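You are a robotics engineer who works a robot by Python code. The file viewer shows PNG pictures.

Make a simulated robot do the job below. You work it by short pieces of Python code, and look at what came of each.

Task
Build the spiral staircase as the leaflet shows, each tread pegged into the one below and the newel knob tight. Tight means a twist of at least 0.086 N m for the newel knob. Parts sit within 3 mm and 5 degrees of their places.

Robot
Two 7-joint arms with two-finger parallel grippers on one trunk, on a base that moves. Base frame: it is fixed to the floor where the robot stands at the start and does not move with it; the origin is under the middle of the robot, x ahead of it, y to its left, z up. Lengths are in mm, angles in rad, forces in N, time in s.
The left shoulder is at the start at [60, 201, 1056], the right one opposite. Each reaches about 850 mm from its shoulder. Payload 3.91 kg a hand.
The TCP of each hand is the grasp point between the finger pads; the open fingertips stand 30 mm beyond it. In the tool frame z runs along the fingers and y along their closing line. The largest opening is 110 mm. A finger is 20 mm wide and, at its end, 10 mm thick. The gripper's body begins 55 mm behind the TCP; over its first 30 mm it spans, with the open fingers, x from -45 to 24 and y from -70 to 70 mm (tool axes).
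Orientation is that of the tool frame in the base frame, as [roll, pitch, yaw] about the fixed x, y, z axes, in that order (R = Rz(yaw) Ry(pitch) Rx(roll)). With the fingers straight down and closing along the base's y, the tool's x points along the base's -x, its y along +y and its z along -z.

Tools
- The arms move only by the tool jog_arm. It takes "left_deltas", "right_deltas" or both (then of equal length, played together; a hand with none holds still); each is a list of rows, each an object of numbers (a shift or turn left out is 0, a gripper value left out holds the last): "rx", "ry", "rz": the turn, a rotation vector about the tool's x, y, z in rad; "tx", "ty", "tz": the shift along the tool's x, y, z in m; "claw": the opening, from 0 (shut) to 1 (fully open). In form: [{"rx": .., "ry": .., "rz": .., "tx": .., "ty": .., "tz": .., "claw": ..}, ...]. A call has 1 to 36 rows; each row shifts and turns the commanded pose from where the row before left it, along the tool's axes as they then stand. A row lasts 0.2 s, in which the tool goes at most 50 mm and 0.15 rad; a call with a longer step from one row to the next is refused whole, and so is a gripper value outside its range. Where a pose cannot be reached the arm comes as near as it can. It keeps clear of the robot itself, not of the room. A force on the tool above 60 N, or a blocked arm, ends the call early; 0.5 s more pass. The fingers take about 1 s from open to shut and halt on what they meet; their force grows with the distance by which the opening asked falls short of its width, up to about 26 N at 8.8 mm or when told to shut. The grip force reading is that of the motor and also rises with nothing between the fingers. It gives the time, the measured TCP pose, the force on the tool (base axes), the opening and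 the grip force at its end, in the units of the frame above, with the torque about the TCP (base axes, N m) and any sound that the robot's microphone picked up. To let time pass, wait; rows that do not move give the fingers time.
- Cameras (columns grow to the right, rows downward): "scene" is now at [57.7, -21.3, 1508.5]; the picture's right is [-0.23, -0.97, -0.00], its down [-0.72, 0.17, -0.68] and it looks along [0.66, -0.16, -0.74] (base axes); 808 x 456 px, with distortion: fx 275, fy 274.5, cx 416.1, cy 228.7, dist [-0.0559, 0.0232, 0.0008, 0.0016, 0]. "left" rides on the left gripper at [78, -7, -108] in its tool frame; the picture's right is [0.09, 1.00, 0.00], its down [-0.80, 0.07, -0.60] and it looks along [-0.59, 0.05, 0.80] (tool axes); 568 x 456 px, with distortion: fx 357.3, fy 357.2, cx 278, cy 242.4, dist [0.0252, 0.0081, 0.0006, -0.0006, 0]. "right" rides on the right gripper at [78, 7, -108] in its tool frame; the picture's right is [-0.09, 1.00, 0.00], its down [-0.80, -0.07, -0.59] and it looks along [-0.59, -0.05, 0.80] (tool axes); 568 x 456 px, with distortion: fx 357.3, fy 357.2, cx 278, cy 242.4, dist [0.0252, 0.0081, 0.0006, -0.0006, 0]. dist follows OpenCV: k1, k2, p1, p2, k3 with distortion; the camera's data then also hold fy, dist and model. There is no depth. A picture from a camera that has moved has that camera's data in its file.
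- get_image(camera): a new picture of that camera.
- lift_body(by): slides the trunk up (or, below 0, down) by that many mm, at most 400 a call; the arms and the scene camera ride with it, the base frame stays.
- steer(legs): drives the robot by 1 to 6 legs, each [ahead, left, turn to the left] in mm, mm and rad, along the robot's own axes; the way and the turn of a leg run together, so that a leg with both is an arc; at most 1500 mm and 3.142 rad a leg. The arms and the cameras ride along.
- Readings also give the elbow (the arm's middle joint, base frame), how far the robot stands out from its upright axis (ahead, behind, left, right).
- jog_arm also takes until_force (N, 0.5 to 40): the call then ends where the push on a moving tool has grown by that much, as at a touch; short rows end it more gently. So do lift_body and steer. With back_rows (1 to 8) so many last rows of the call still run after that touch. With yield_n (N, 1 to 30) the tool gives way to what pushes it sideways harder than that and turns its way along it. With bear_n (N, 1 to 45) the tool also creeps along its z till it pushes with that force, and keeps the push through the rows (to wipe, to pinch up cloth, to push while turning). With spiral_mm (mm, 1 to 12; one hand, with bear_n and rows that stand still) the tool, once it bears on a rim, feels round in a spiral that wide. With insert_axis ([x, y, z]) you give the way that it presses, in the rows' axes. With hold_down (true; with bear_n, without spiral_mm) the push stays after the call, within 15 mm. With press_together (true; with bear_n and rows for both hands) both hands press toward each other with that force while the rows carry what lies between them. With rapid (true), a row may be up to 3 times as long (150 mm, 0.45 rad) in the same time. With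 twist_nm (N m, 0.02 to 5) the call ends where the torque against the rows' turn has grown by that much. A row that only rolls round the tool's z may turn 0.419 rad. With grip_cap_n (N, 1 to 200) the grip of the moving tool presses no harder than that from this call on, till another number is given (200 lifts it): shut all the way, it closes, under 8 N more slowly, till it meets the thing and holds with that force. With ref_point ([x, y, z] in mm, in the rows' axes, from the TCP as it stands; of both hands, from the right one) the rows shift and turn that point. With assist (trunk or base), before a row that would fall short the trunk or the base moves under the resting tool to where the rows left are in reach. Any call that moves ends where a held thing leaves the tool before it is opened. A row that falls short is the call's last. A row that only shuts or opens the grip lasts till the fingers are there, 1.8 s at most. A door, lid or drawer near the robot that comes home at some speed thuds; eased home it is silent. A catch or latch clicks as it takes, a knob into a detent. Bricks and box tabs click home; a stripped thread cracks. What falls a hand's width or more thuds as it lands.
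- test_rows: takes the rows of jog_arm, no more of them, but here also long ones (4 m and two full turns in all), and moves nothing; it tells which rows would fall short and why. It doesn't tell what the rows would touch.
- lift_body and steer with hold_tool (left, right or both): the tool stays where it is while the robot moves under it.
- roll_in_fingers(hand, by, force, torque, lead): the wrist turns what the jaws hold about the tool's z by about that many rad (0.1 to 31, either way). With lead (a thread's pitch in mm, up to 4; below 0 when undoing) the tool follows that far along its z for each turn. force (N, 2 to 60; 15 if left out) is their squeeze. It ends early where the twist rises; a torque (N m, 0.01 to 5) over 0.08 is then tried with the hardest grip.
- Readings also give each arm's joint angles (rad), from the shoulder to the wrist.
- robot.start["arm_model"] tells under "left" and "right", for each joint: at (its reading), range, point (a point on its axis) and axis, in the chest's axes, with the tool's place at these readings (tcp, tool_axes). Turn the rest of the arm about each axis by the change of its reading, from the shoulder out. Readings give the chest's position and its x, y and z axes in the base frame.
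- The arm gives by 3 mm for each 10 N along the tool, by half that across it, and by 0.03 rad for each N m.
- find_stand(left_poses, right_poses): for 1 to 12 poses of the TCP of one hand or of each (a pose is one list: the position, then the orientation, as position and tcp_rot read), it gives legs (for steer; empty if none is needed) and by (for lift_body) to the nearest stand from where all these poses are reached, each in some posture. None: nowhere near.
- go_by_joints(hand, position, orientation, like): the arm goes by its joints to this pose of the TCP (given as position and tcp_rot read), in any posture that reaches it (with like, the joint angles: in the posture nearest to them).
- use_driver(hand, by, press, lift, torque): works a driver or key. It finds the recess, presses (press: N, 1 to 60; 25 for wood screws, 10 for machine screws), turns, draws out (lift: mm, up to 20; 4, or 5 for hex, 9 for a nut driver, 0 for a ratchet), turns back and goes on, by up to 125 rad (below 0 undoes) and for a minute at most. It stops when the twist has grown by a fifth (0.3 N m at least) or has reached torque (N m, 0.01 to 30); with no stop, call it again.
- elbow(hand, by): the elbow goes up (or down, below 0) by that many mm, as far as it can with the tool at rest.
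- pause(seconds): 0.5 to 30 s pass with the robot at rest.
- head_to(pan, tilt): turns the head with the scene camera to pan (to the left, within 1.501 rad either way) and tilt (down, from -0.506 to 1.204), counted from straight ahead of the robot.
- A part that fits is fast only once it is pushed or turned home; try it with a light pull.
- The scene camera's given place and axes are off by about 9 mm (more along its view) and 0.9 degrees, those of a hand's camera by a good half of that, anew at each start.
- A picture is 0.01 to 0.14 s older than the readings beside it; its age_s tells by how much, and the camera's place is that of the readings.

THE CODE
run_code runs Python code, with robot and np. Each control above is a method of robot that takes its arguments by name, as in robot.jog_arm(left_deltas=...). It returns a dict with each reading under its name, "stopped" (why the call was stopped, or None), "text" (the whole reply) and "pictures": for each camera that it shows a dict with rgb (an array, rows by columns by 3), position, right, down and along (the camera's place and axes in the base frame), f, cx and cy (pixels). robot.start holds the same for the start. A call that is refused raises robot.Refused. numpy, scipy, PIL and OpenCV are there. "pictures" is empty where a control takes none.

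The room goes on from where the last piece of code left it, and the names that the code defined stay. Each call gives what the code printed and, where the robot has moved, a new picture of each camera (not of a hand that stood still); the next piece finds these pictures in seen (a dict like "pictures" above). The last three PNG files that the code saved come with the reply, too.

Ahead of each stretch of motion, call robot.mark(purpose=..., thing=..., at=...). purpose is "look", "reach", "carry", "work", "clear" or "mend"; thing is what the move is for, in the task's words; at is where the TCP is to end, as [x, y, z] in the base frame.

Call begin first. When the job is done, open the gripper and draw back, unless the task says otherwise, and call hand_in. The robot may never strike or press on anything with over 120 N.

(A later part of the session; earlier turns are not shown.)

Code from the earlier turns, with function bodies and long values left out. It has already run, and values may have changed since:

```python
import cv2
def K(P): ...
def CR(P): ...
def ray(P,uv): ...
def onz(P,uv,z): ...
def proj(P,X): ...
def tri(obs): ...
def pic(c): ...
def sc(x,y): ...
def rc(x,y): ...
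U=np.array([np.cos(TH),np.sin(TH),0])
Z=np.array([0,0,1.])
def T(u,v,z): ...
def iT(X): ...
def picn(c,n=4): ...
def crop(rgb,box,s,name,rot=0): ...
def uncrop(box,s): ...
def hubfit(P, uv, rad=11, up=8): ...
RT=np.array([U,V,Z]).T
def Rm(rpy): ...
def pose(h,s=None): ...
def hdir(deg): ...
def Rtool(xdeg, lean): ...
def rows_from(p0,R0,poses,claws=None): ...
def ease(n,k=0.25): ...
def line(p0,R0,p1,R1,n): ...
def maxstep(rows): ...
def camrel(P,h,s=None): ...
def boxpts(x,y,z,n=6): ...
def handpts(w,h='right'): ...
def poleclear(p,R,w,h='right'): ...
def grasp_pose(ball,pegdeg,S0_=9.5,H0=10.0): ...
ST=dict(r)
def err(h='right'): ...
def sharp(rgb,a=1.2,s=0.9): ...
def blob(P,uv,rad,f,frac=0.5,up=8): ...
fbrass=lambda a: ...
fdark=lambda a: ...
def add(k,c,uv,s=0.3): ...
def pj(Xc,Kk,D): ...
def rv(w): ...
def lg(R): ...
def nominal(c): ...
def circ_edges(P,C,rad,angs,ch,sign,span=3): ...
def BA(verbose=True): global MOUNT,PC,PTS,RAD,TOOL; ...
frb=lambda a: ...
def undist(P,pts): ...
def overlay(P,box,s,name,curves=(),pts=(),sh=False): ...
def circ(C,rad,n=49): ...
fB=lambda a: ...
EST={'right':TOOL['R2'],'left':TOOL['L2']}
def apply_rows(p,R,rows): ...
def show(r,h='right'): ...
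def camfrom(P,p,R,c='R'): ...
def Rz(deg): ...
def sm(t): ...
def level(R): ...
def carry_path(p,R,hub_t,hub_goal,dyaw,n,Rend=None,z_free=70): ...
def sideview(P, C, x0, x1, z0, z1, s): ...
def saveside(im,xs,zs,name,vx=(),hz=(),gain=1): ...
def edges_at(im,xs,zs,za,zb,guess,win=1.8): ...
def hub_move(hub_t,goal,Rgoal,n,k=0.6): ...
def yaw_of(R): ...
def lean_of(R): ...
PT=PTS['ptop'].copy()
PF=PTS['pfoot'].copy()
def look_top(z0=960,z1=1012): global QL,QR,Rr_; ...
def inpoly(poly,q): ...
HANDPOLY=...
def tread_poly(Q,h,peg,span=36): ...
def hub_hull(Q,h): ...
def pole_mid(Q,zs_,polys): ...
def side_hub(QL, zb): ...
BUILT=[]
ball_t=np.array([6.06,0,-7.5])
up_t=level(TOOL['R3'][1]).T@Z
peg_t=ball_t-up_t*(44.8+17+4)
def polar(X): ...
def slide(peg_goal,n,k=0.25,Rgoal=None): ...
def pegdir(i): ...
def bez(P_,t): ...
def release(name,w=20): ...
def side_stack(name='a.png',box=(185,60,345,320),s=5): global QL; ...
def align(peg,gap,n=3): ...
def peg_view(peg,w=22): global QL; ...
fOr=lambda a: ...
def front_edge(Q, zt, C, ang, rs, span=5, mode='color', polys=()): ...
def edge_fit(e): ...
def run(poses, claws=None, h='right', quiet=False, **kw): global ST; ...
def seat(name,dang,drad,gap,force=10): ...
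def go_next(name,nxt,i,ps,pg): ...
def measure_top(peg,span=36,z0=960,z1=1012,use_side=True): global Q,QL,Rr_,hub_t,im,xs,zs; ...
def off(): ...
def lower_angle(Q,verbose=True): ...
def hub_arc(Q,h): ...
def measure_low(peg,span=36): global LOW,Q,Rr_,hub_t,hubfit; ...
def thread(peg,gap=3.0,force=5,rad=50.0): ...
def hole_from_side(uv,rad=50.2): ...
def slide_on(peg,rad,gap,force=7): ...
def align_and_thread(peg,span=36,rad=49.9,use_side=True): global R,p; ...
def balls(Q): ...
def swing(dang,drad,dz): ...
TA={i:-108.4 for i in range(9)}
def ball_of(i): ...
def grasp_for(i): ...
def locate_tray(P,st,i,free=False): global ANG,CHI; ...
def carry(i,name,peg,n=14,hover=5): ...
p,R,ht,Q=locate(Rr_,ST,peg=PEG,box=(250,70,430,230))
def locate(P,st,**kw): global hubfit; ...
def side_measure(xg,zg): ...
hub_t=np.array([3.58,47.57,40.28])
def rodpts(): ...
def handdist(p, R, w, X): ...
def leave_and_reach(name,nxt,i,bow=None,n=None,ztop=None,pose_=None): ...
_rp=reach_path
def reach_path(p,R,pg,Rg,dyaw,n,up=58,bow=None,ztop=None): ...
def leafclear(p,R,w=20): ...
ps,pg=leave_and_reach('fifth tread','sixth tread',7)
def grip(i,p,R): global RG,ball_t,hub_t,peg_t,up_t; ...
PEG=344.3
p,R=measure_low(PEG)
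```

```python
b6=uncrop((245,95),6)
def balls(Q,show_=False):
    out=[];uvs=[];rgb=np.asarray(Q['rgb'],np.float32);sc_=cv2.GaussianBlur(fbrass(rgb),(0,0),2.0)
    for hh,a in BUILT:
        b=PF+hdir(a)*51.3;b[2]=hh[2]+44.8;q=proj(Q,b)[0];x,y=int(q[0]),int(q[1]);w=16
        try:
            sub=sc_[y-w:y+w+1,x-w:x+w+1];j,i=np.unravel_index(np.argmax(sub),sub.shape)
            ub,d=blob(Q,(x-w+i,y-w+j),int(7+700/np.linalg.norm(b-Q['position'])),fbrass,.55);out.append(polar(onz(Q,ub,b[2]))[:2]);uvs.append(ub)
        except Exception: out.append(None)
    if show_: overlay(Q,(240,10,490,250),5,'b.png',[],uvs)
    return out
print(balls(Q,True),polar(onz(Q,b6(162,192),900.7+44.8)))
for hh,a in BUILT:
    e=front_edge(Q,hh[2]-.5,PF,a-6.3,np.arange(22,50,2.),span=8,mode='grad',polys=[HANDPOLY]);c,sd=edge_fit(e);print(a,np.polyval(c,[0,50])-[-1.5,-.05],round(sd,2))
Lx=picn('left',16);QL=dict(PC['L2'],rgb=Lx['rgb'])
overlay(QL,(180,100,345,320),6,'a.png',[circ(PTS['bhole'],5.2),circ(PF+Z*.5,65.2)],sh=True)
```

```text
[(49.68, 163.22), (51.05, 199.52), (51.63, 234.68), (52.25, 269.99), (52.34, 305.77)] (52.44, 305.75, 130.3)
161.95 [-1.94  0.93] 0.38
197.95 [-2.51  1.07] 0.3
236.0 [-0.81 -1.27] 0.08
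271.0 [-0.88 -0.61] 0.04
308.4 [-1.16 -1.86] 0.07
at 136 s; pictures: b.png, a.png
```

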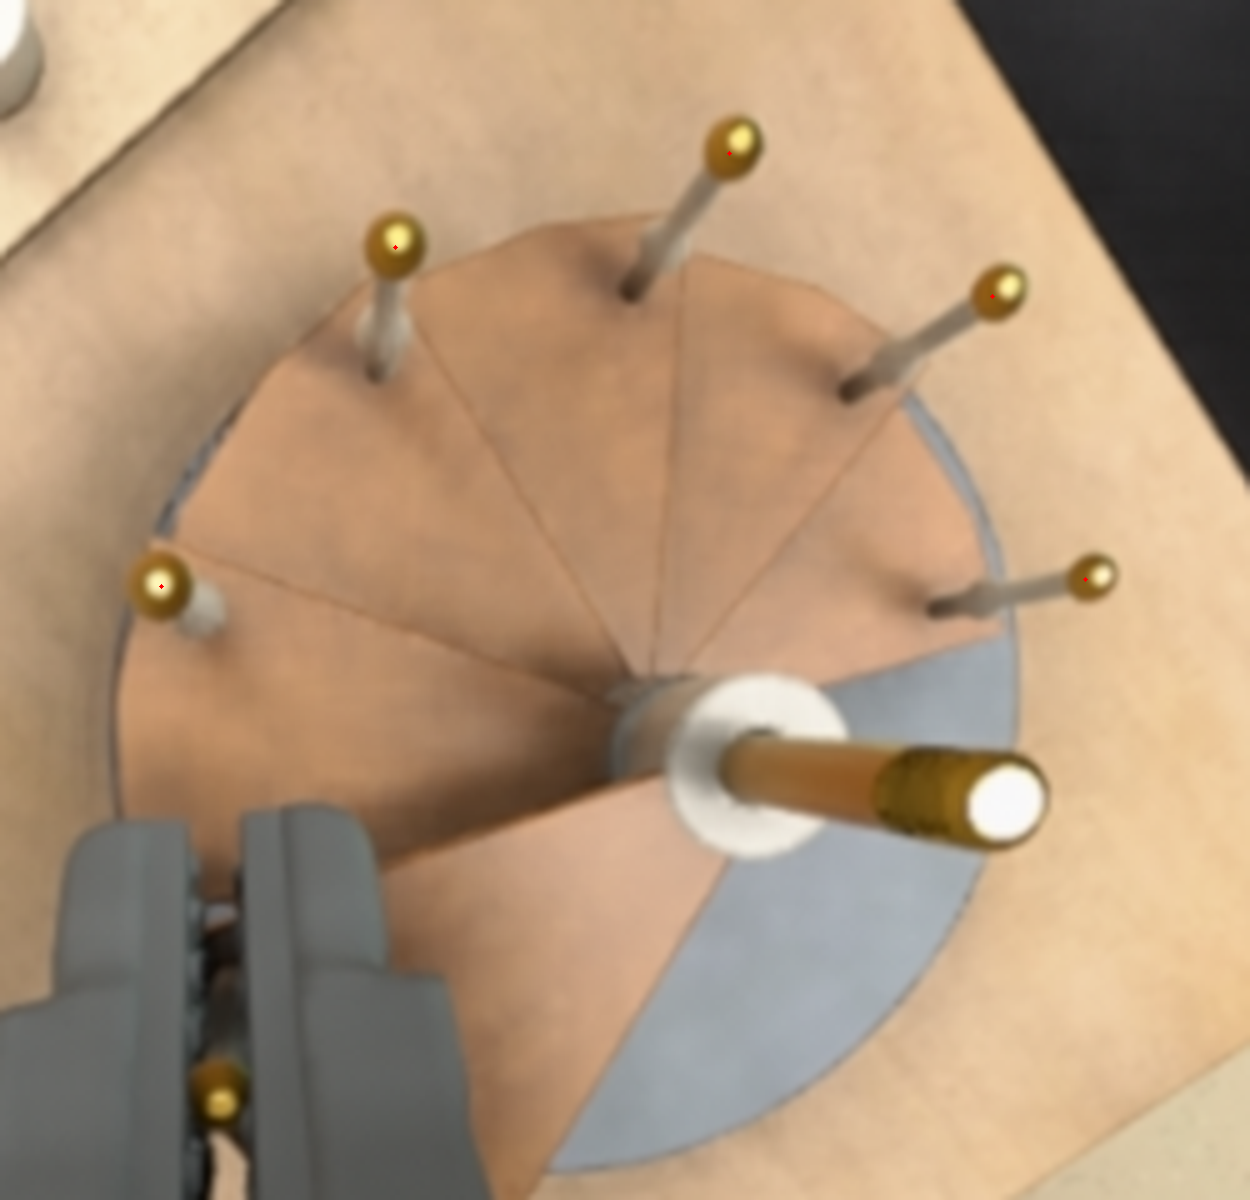

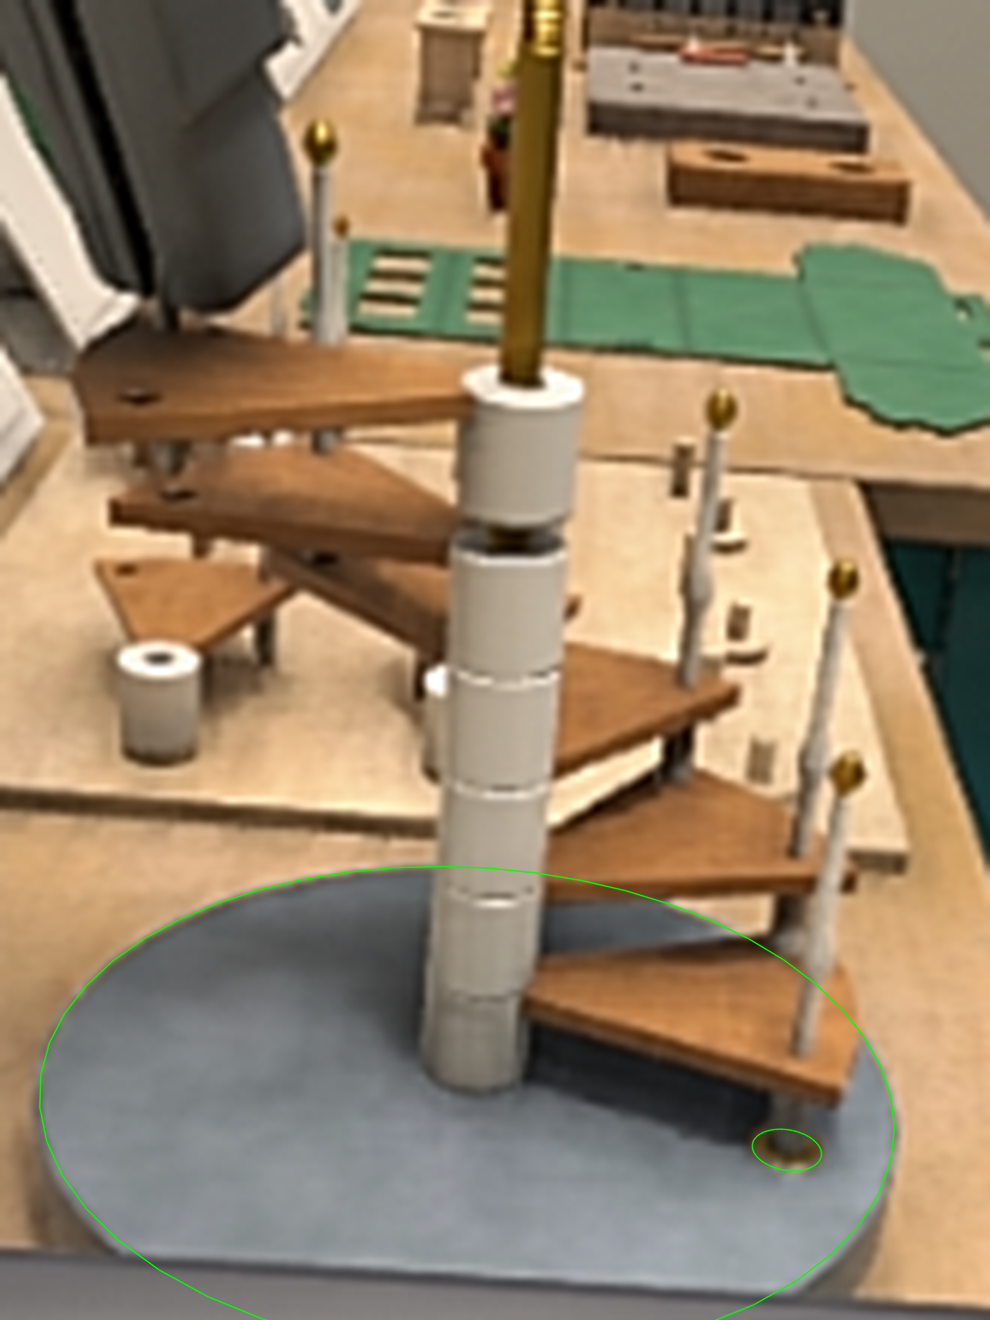

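```python
r=swing(-2.9,0.2,1.2);p,R=measure_low(PEG);print(balls(Q))
```

```text
t 137.0 stopped None | p [ 629.55 -246.42  957.1 ] F [-0.85  0.67 -0.5 ] Tq [-0.01 -0.01 -0.03] w 2.8 gf 26.1
hub-pole [ -0.47   0.33 -56.42] hub z 923.2 in hand [ 5.59 47.51 39.29] chi2 18/51 rim 23 pole 7 pts 2 fit-read [0.57 0.63 0.38] [-0.59  1.78 -0.62]
rigid rod (49.47, 342.68, 107.8) peg (49.43, 342.51, 87.0) ball (49.56, 343.05, 152.8) | seen ball (49.43, 342.86, 152.8) edge offs [-0.52 -0.26] sd 0.03 -> rod angle 342.38 | hub gap 6.0
lower edge offs [-0.94 -1.8 ] sd 0.08 -> angle 306.34 ball (52.22, 307.41, 130.3)
[(49.47, 163.14), (50.88, 199.49), (51.52, 234.77), (52.12, 269.99), (52.26, 305.83)]
at 137 s; pictures: scene, b.png, a.png
```

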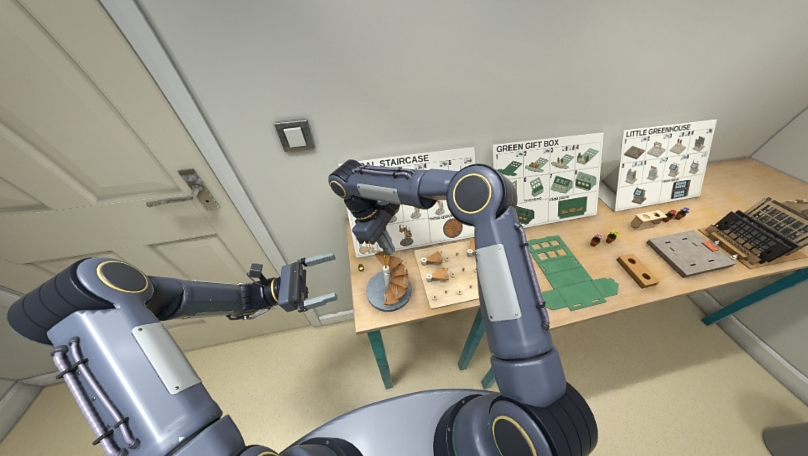

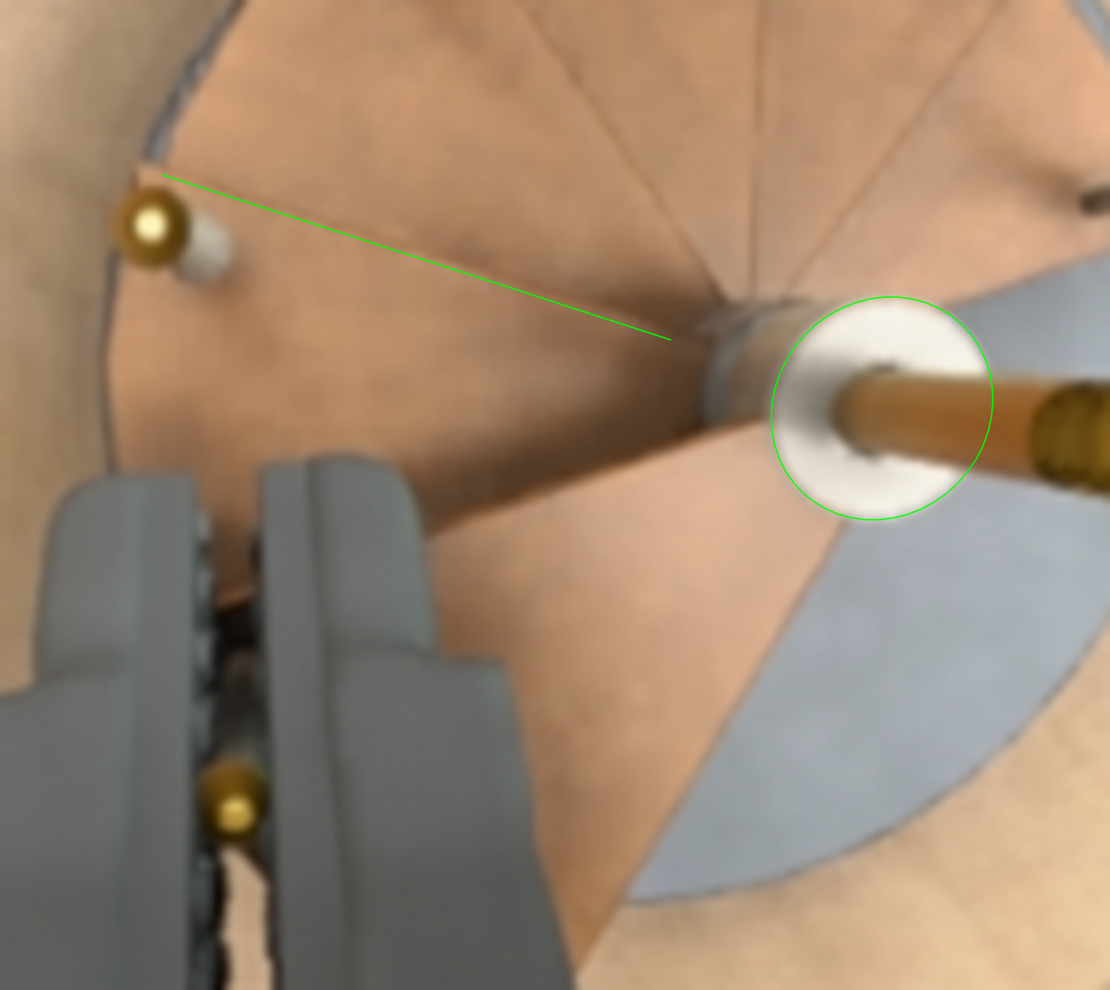

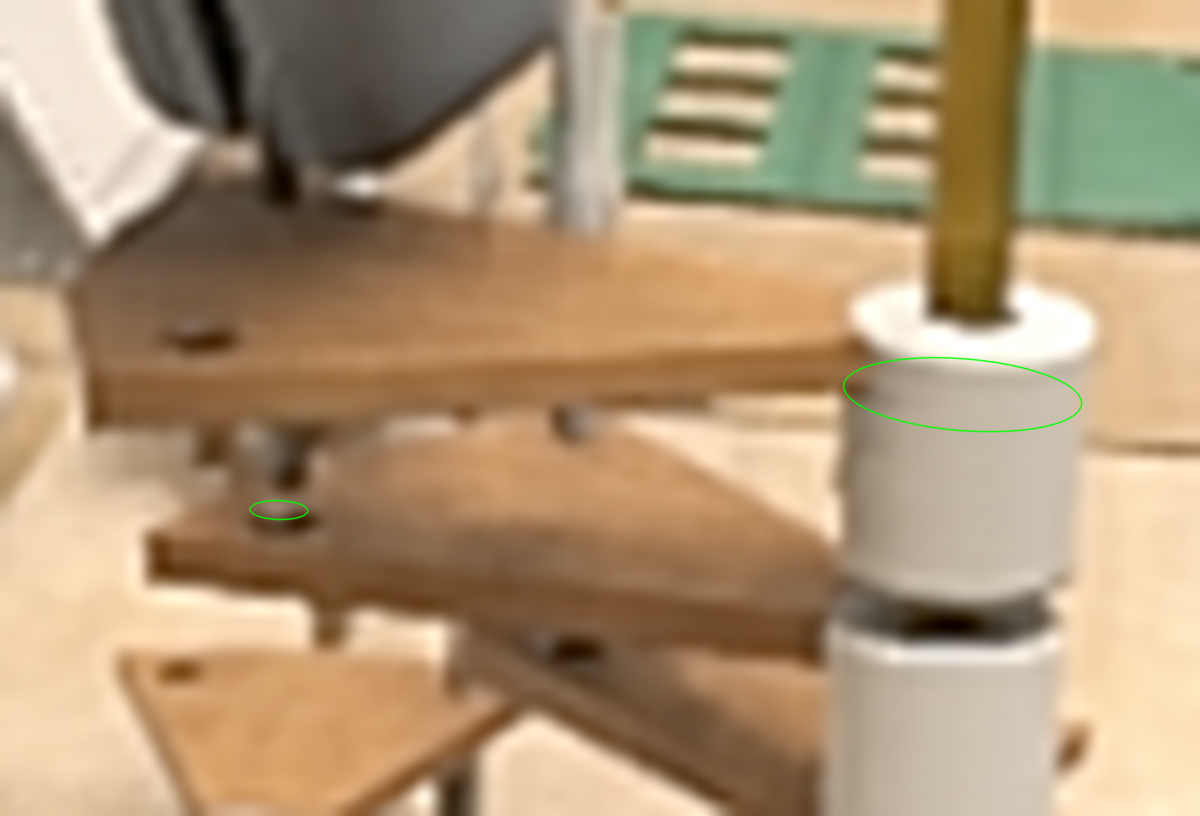

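```python
r=seat('sixth tread',-0.7,0.2,LOW['gap'])
p,R=measure_low(PEG);print(balls(Q))
```

```text
t 140.0 stopped stopped in row 12 (right hand): the force on the tool changed by as much as was asked; the commanded pose now lies on the row's line, as far along as the tool got | p [ 629.18 -249.12  953.3 ] F [0.06 0.19 0.4 ] Tq [-0.01  0.05  0.03] w 2.8 gf 26.4
["stopped in row 12 (right hand): the force on the tool changed by as much as was asked; the commanded pose now lies on the row's line, as far along as the tool got"]
sank by 4.2
hub-pole [ -0.28   0.47 -60.52] hub z 919.1 in hand [ 5.12 47.67 39.02] chi2 25/54 rim 25 pole 8 pts 2 fit-read [ 0.86  2.08 -0.19] [1.4  2.   0.51]
rigid rod (49.58, 341.29, 103.4) peg (49.46, 341.11, 82.6) ball (49.84, 341.68, 148.4) | seen ball (49.73, 341.5, 148.4) edge offs [-0.33 -0.3 ] sd 0.02 -> rod angle 340.94 | hub gap 1.9
lower edge offs [-1.98 -2.07] sd 0.34 -> angle 306.02 ball (47.42, 311.89, 130.3)
[(49.46, 162.42), (50.54, 198.87), (51.04, 234.44), (51.66, 269.34), (51.86, 305.12)]
at 140 s; pictures: scene, right, b.png, a.png
```

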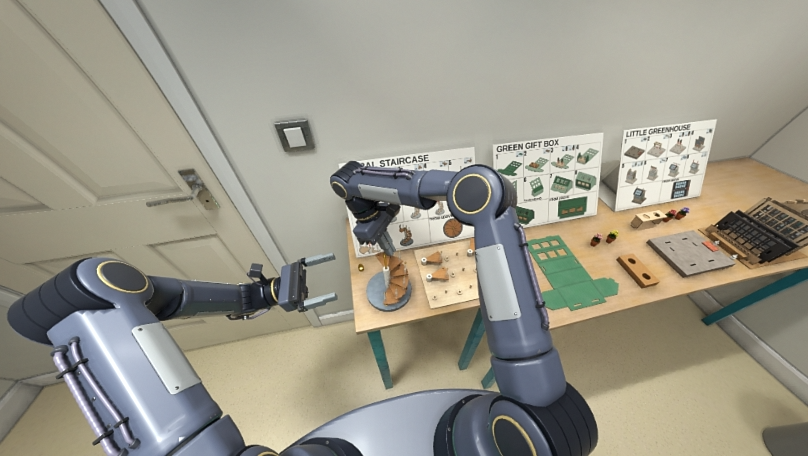

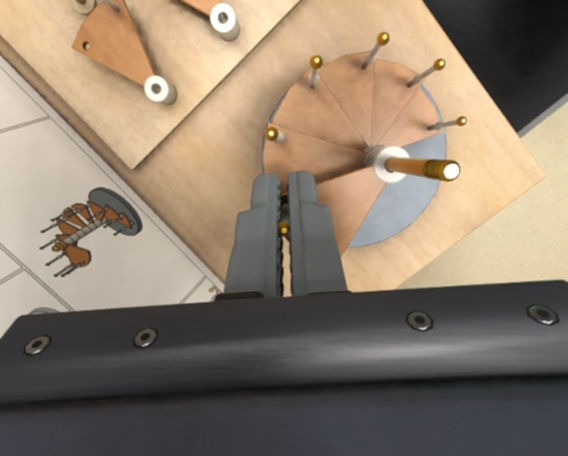

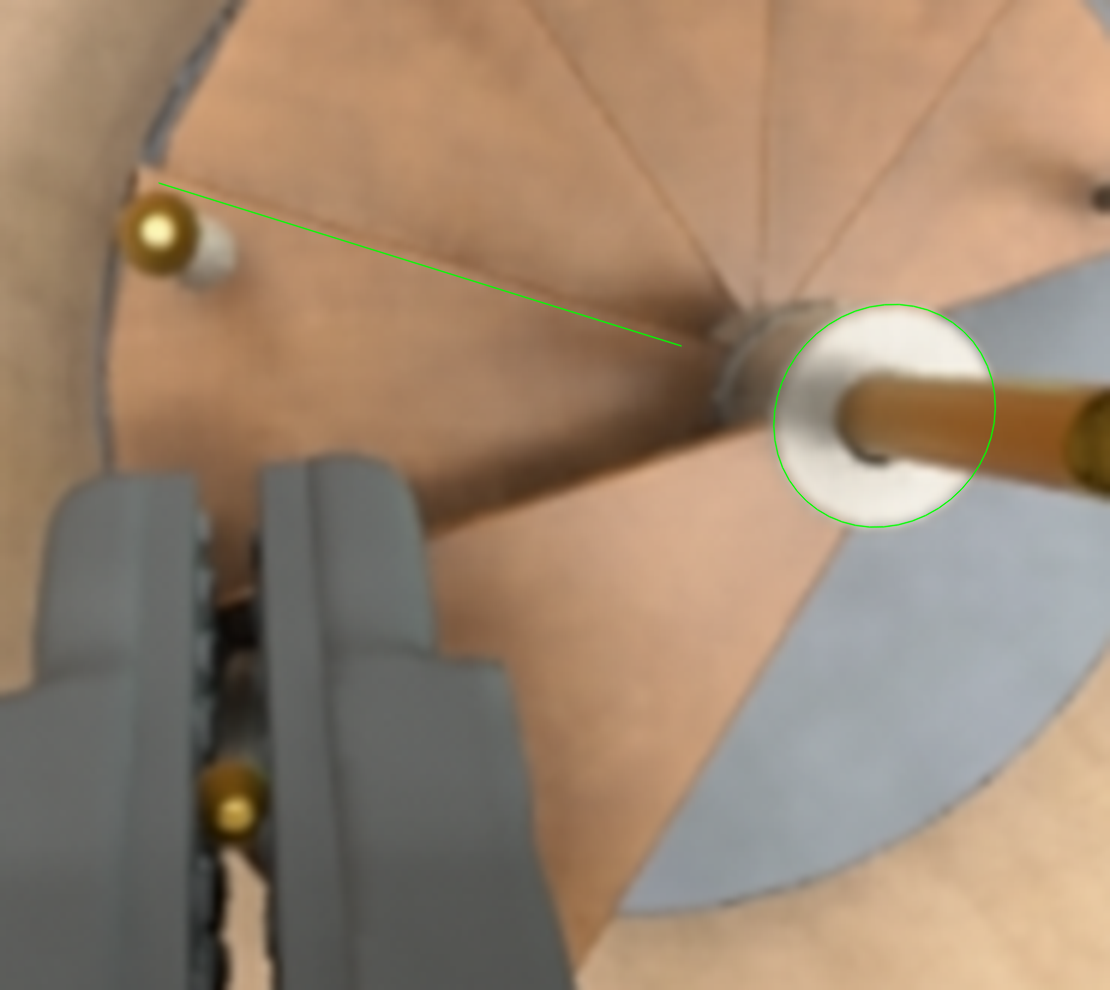

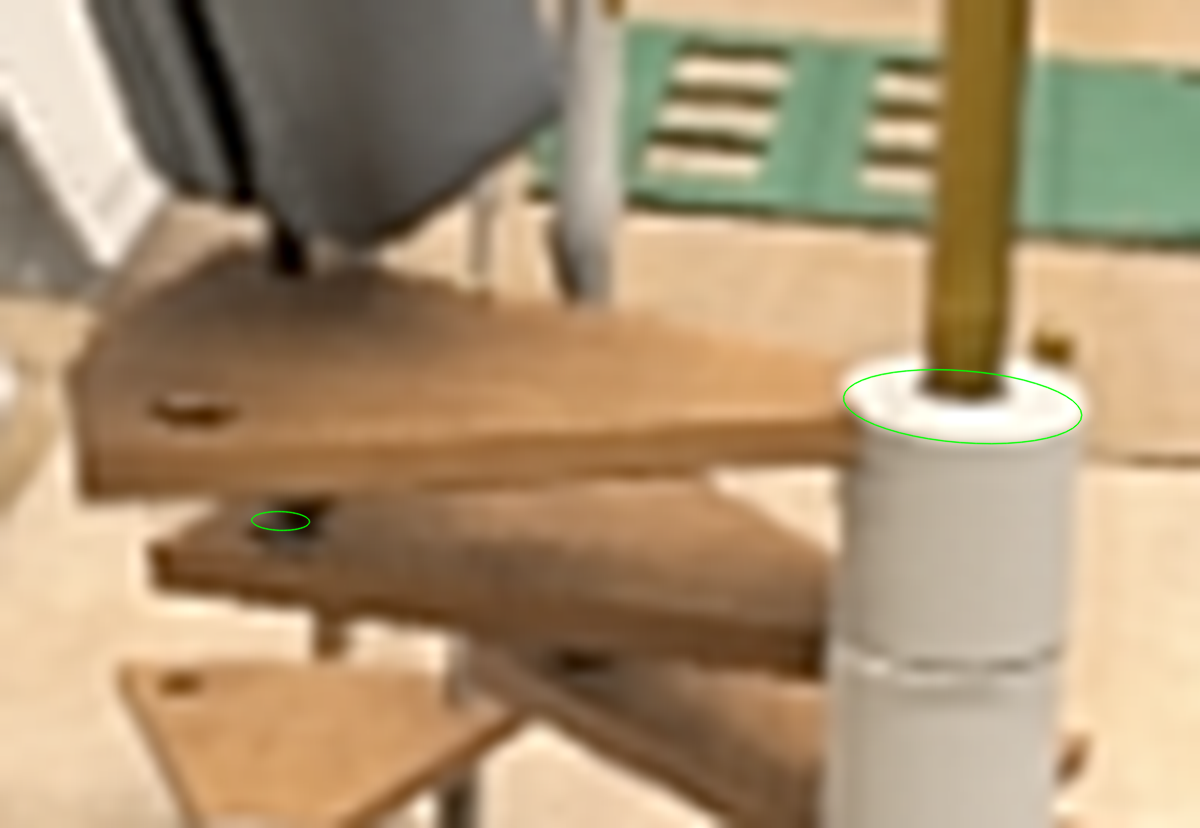

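```python
BUILT[-1]=(BUILT[-1][0],305.8);BUILT[-2]=(BUILT[-2][0],270.0);BUILT[-3]=(BUILT[-3][0],234.6)
BUILT.append((np.r_[PF[:2],917.8],341.3))
ps,pg=leave_and_reach('sixth tread','seventh tread',6,bow=U*20)
print([round(leafclear(q,Q_)) for q,Q_ in ps])
assert min(leafclear(q,Q_) for q,Q_ in ps)>25 and min(poleclear(q,Q_,20) for q,Q_ in ps)>15 and min(handdist(q,Q_,20,rodpts()) for q,Q_ in ps[3:])>15
p,R=go_next('sixth tread','seventh tread',6,ps,pg)
crop(sharp(QL['rgb']),(190,105,310,215),10,'c.png')
```

```text
-89.62298551016002 pole [22, 22, 23, 31, 44, 57, 72, 88, 103, 116, 127, 136, 143, 149, 152, 152, 145, 138, 132, 129, 129] (np.float64(30.000000000015003), np.float64(0.1342718160115849)) rods [9, 9, 18, 32, 42, 50, 59, 70, 81, 88, 95, 97]
[105, 116, 132, 138, 142, 186, 189, 192, 193, 161, 159, 144, 130, 115, 100, 86, 78, 68, 59, 51, 48]
t 146.2 stopped None | p [ 634.64 -406.35  861.5 ] F [-0.08  0.44  0.4 ] Tq [-0.    0.03  0.  ] w 19.9 gf 0.0
read-aim [-1.68  0.7  -0.9 ] [-4.45 -0.41 -2.95] read-cmd [-0.82  2.78 -1.09] [-4.45 -0.41 -2.95]
ball px [285.95 233.71] 12.2 at 50.0 mm -108.4 deg ball in tool [ 5.84  0.69 -8.73] chi2 10 3 tool-aim [-1.09 -0.08 -1.08] [-3.02 -0.73 -0.87]
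at 146 s; pictures: scene, right, a.png, b.png, c.png
```

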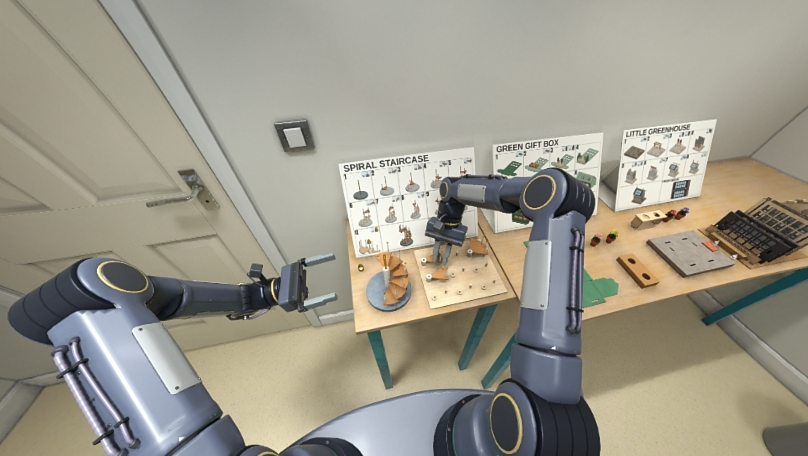

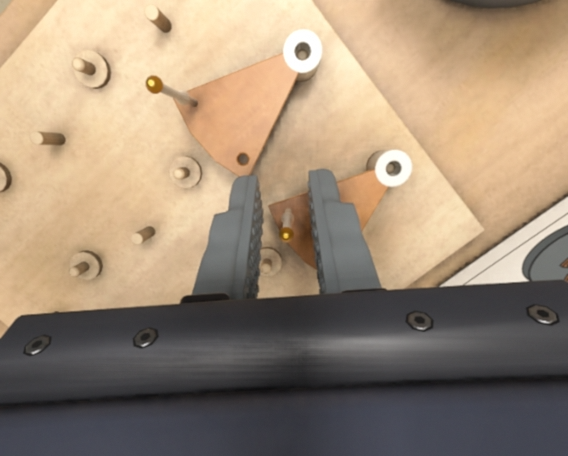

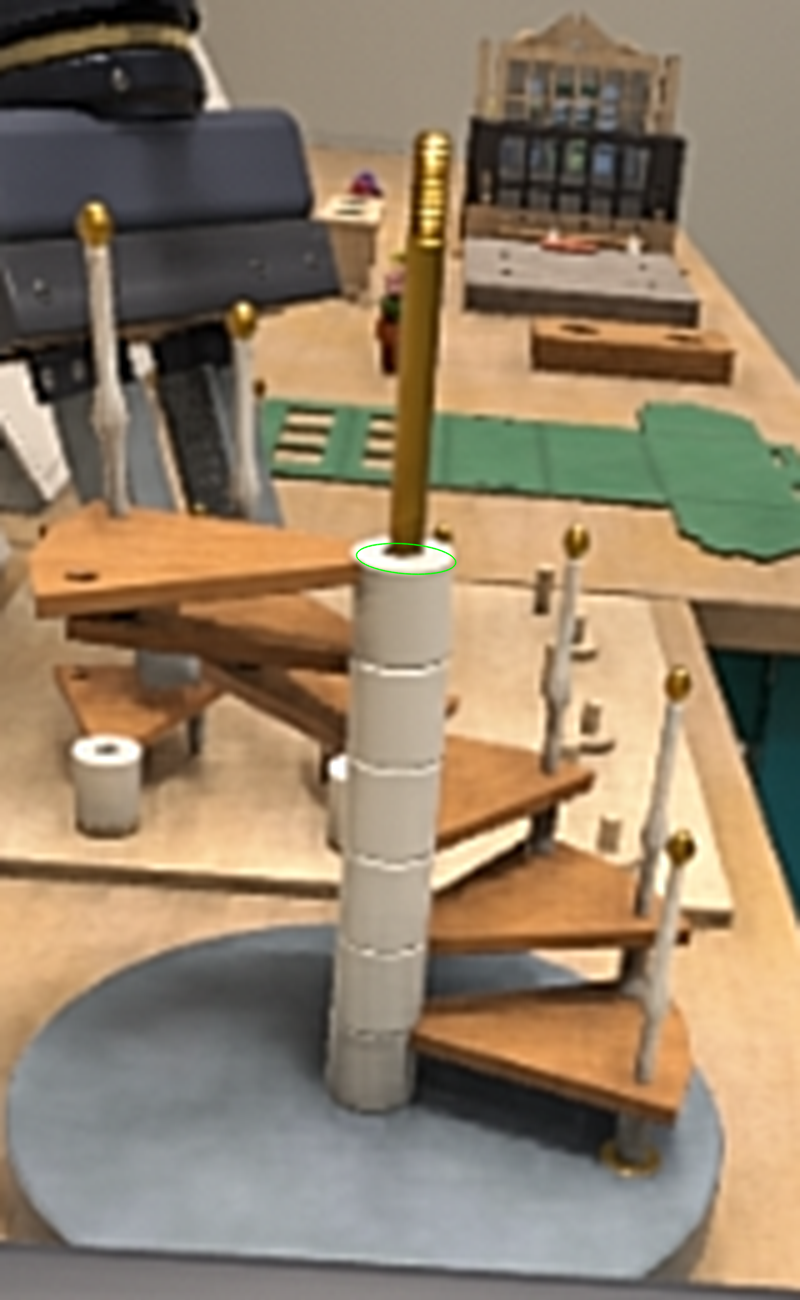

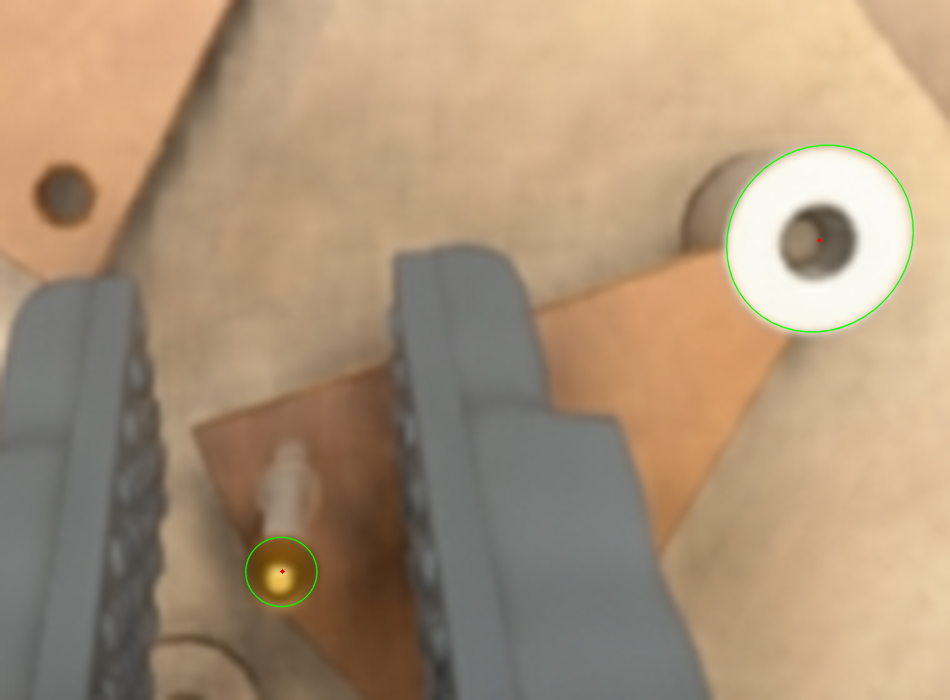

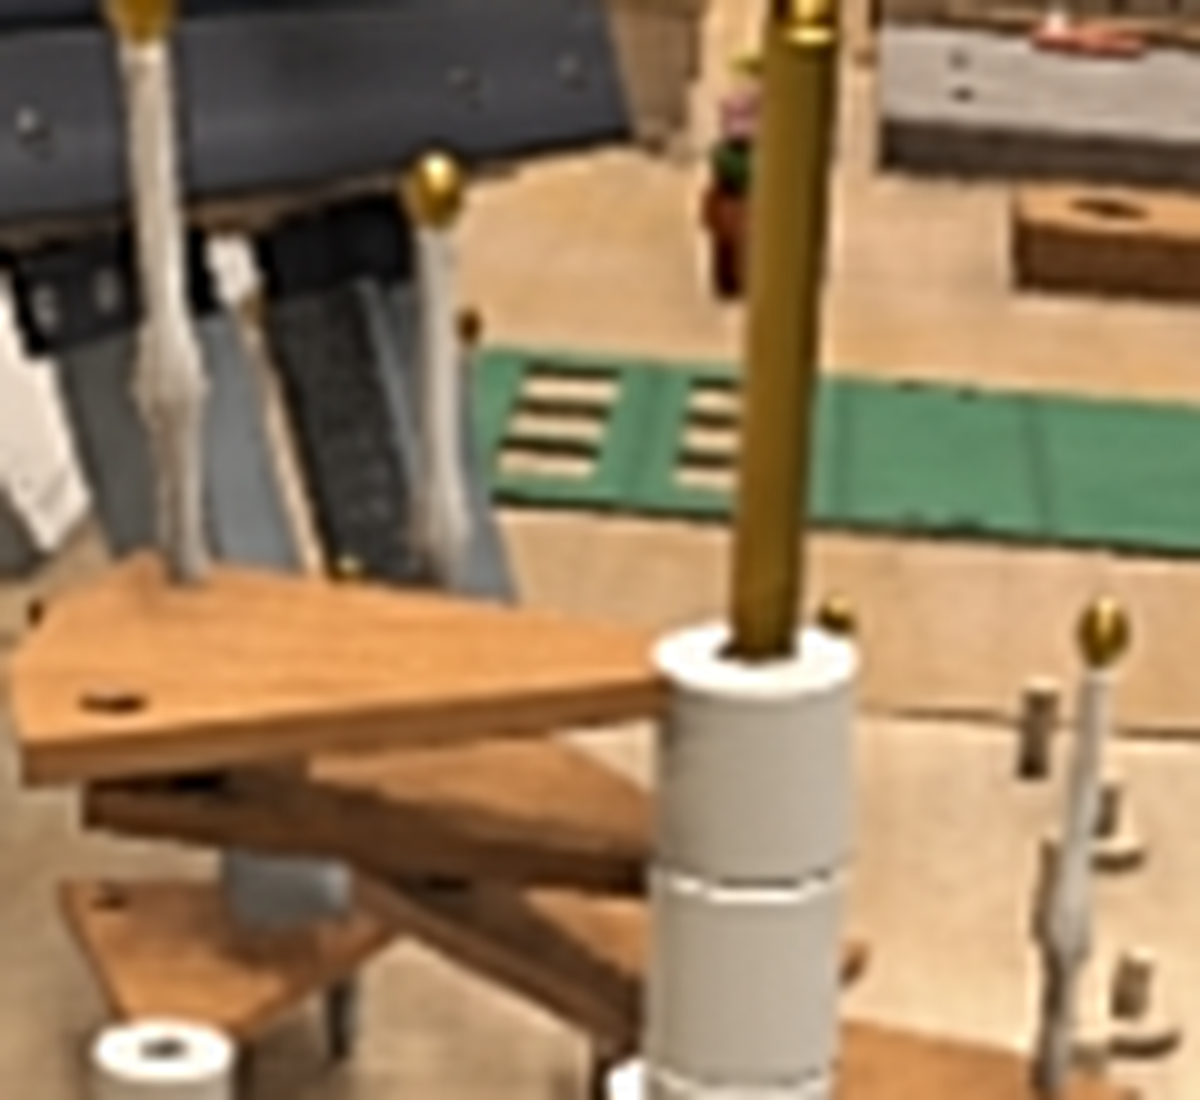

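```python
r=grip(6,p,R)
PEG=377.6
r=carry(6,'seventh tread',PEG,n=14,hover=4.5)
p,R=measure_top(PEG);la=lower_angle(Q);print(off(),balls(Q))
```

```text
t 146.8 stopped None | p [ 637.37 -406.63  862.1 ] F [0.17 0.58 0.5 ] Tq [-0.02 -0.01  0.  ] w 2.8 gf 26.3
ball px [283.61 227.94] 11.5 at 49.9 mm -108.5 deg ball in tool [ 7.15 -0.05 -7.34] chi2 16 3 tool-aim [ 1.01 -0.49 -0.01] [ 0.57  0.27 -1.01]
lean 21.895373645214416 tilt y -1.7001078044150768 ball_t [ 7.19  0.   -7.32] hub_t [ 4.96 47.59 39.98]
(np.float64(16.969808743378056), np.float64(0.1376200598476991)) 32 126.00000000000003
every row is in reach
t 154.4 stopped None | p [ 628.46 -215.03 1037.5 ] F [ 0.47  0.17 -0.3 ] Tq [ 0.02 -0.01  0.01] w 2.6 gf 26.1
read-aim [0.31 0.28 1.15] [-4.82  3.38 -2.68] read-cmd [ 1.08  1.79 -0.13] [-3.02  1.65 -4.57]
[-0.323, 0.96, 0.52, 1.115, -0.932, 1.745, -0.675]
hub-pole [-0.68  1.24 23.67] hub z 1003.3 in hand [ 4.09 47.78 39.5 ] chi2 7/33 rim 10 pole 6 pts 0 fit-read [-0.57 -0.01  0.57] [ 0.42  1.85 -0.05]
side: flanks 0.88 1.38 middle 1.13 top 1002.2
hub-pole [-1.02  1.31 22.65] hub z 1002.3 in hand [ 3.85 47.93 40.  ] chi2 9/35 rim 10 pole 6 pts 0 fit-read [-0.76  0.02  0.1 ] [ 0.46  1.79 -0.05]
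peg (49.31, 17.99, 166.1) tilt [-4.36  5.18  0.  ]
lower edge offs [-0.52  1.05] sd 0.05 -> angle 342.50 ball (52.66, 343.38, 147.4)
1.6545959718015266 [(51.62, 162.13), (50.52, 198.68), (51.14, 234.28), (51.43, 270.33), (51.82, 306.43), (52.66, 343.38)]
at 154 s; pictures: scene, right, a.png, b.png
```

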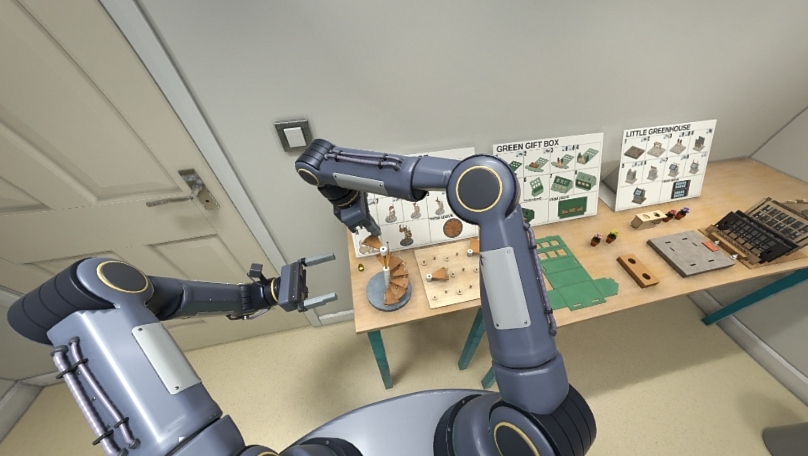

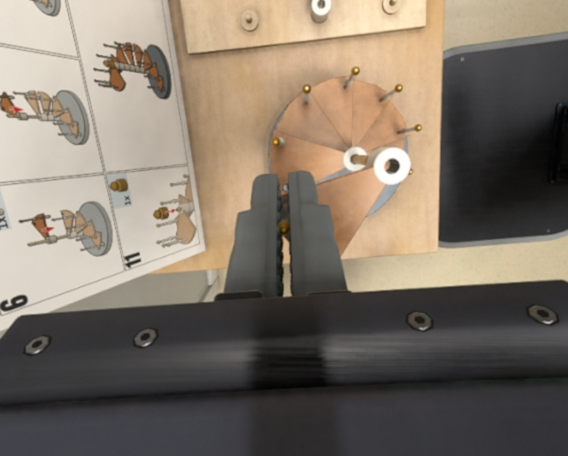

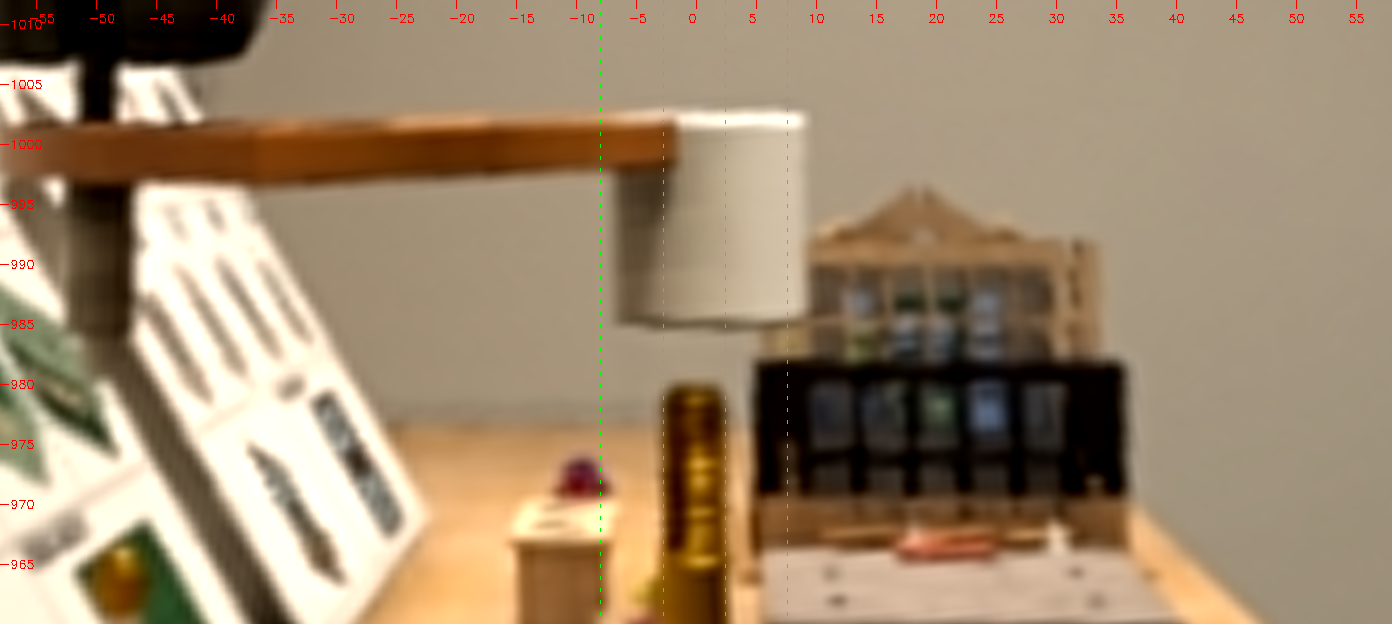

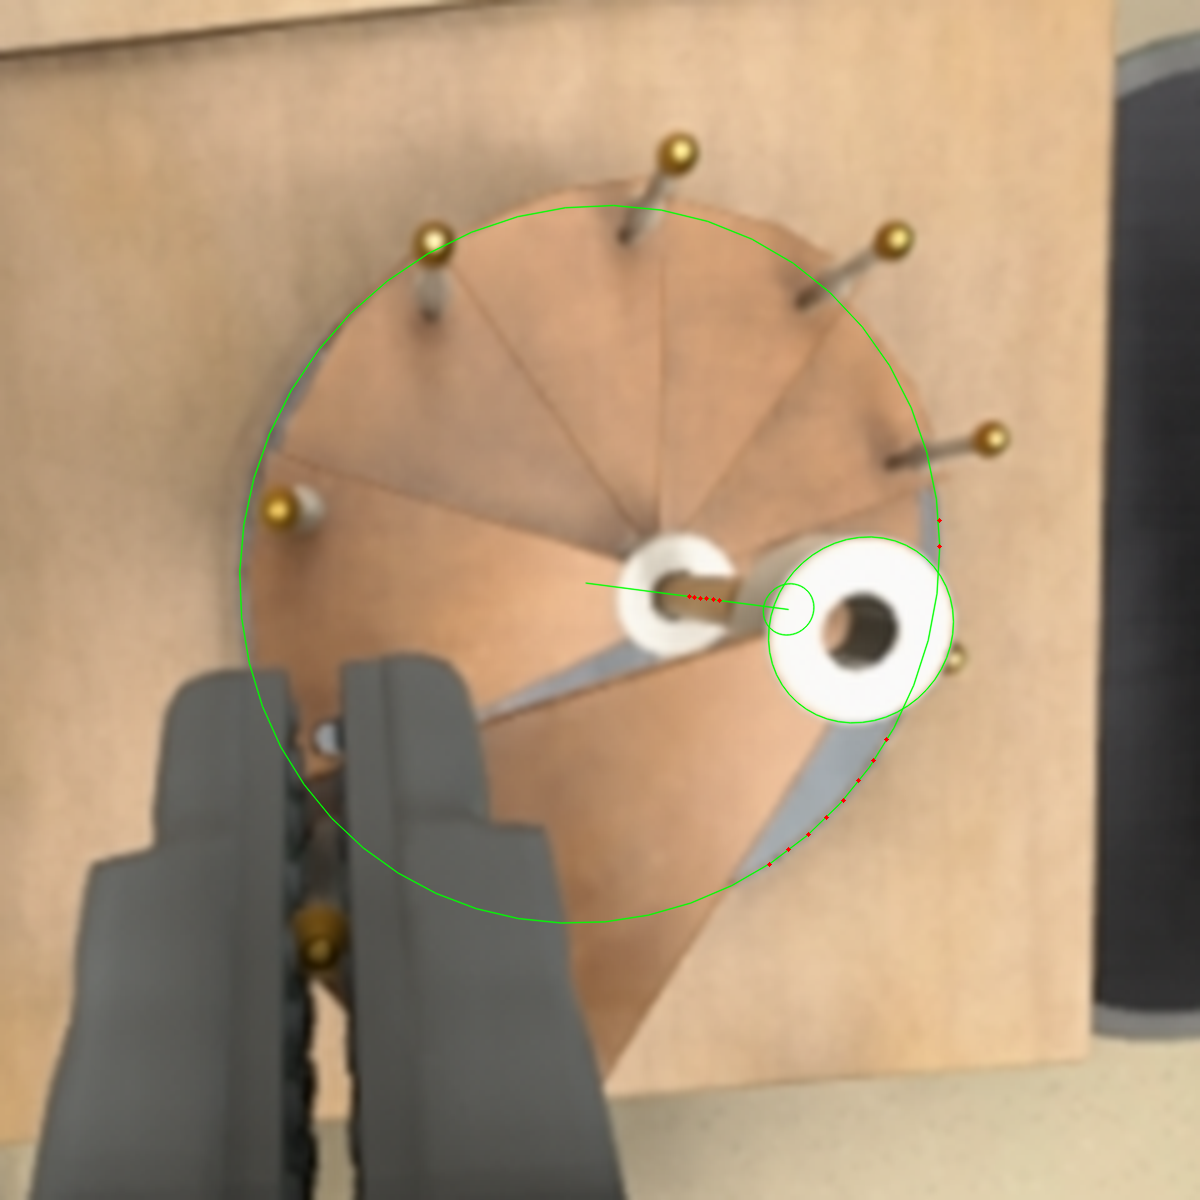

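```python
print('hole seen',polar(onz(Q,uncrop((220,40),5)(333,738),BUILT[-1][0][2]-3)))
def align(peg,gap,n=3):
    p,R=EST['right'];h=p+R@hub_t;g=h+(PT-h)*.85;g[2]=PT[2]+17+gap
    return run(hub_move(hub_t,g,R,n),quiet=True)
def align_and_thread(peg,span=36,rad=49.9,use_side=True):
    global p,R
    for k in range(2):
        if off()<(0.8 if k==0 else 1.1): break
        r=align(peg,1.8-.5*k);show(r)
        p,R=measure_top(peg,span,use_side=use_side)
    if off()>1.1: print('not aligned');return None
    return thread(peg,gap=2.0,rad=rad,force=7)
PEG=377.3
r=align_and_thread(PEG)
if r: p,R=measure_low(PEG);print(balls(Q))
```

```text
hole seen (50.2, 17.1, 99.6)
t 155.5 stopped None | p [ 629.38 -215.1  1033.4 ] F [-0.18 -0.26 -0.5 ] Tq [-0.02 -0.01 -0.03] w 2.6 gf 26.0
hub-pole [-0.02  1.47 18.75] hub z 998.4 in hand [ 3.8  47.95 39.96] chi2 5/31 rim 10 pole 4 pts 0 fit-read [-0.68  0.22  0.29] [-0.3   1.56  0.12]
side: flanks -0.33 0.07 middle -0.13 top 998.3
hub-pole [ 0.17  1.45 18.77] hub z 998.4 in hand [ 3.8  47.94 39.96] chi2 5/32 rim 9 pole 4 pts 0 fit-read [-0.49  0.19  0.29] [-0.05  1.89  0.12]
peg (50.46, 17.66, 162.2) tilt [-4.87  5.28  0.  ]
t 156.4 stopped None | p [ 629.35 -215.92 1032.8 ] F [0.12 0.07 0.7 ] Tq [ 0.06 -0.02  0.02] w 2.6 gf 26.2
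hub-pole [-0.22  0.68 18.21] hub z 997.8 in hand [ 3.77 47.96 39.94] chi2 8/31 rim 10 pole 4 pts 0 fit-read [-0.83  0.2   0.35] [0.57 1.77 0.3 ]
side: flanks 0.27 0.62 middle 0.42 top 997.6
hub-pole [-0.33  0.72 17.98] hub z 997.6 in hand [ 3.76 47.97 39.96] chi2 10/34 rim 11 pole 4 pts 0 fit-read [-0.92  0.23  0.13] [0.56 1.88 0.29]
peg (49.79, 17.0, 161.4) tilt [-4.26  5.26  0.  ]
t 160.2 stopped None | p [ 627.68 -216.99  974.4 ] F [ 0.19 -0.06  0.5 ] Tq [-0.02 -0.04  0.02] w 2.6 gf 26.4
read-aim [-0.68 -1.59 -1.71] [ 1.58 -9.45  4.01] read-cmd [-0.36  1.88 -2.09] [-0.95 -5.97 -0.28]
hub-pole [ -0.78  -0.18 -40.66] hub z 939.0 in hand [ 2.55 48.39 39.23] chi2 8/34 rim 15 pole 2 pts 0 fit-read [-0.06  0.14  0.16] [ 1.45  0.59 -0.13]
rigid rod (49.25, 16.02, 123.8) peg (49.32, 15.96, 103.0) ball (49.11, 16.14, 168.8) | seen ball (48.91, 15.96, 168.8) edge offs [-0.61  0.19] sd 0.02 -> rod angle 16.24 | hub gap 4.7
lower edge offs [-0.4   0.37] sd 0.06 -> angle 341.73 ball (52.42, 342.53, 147.4)
[(49.86, 162.37), (50.81, 198.61), (51.33, 234.2), (51.89, 269.68), (51.74, 305.5), (52.43, 342.53)]
at 160 s; pictures: scene, right, b.png, a.png
```

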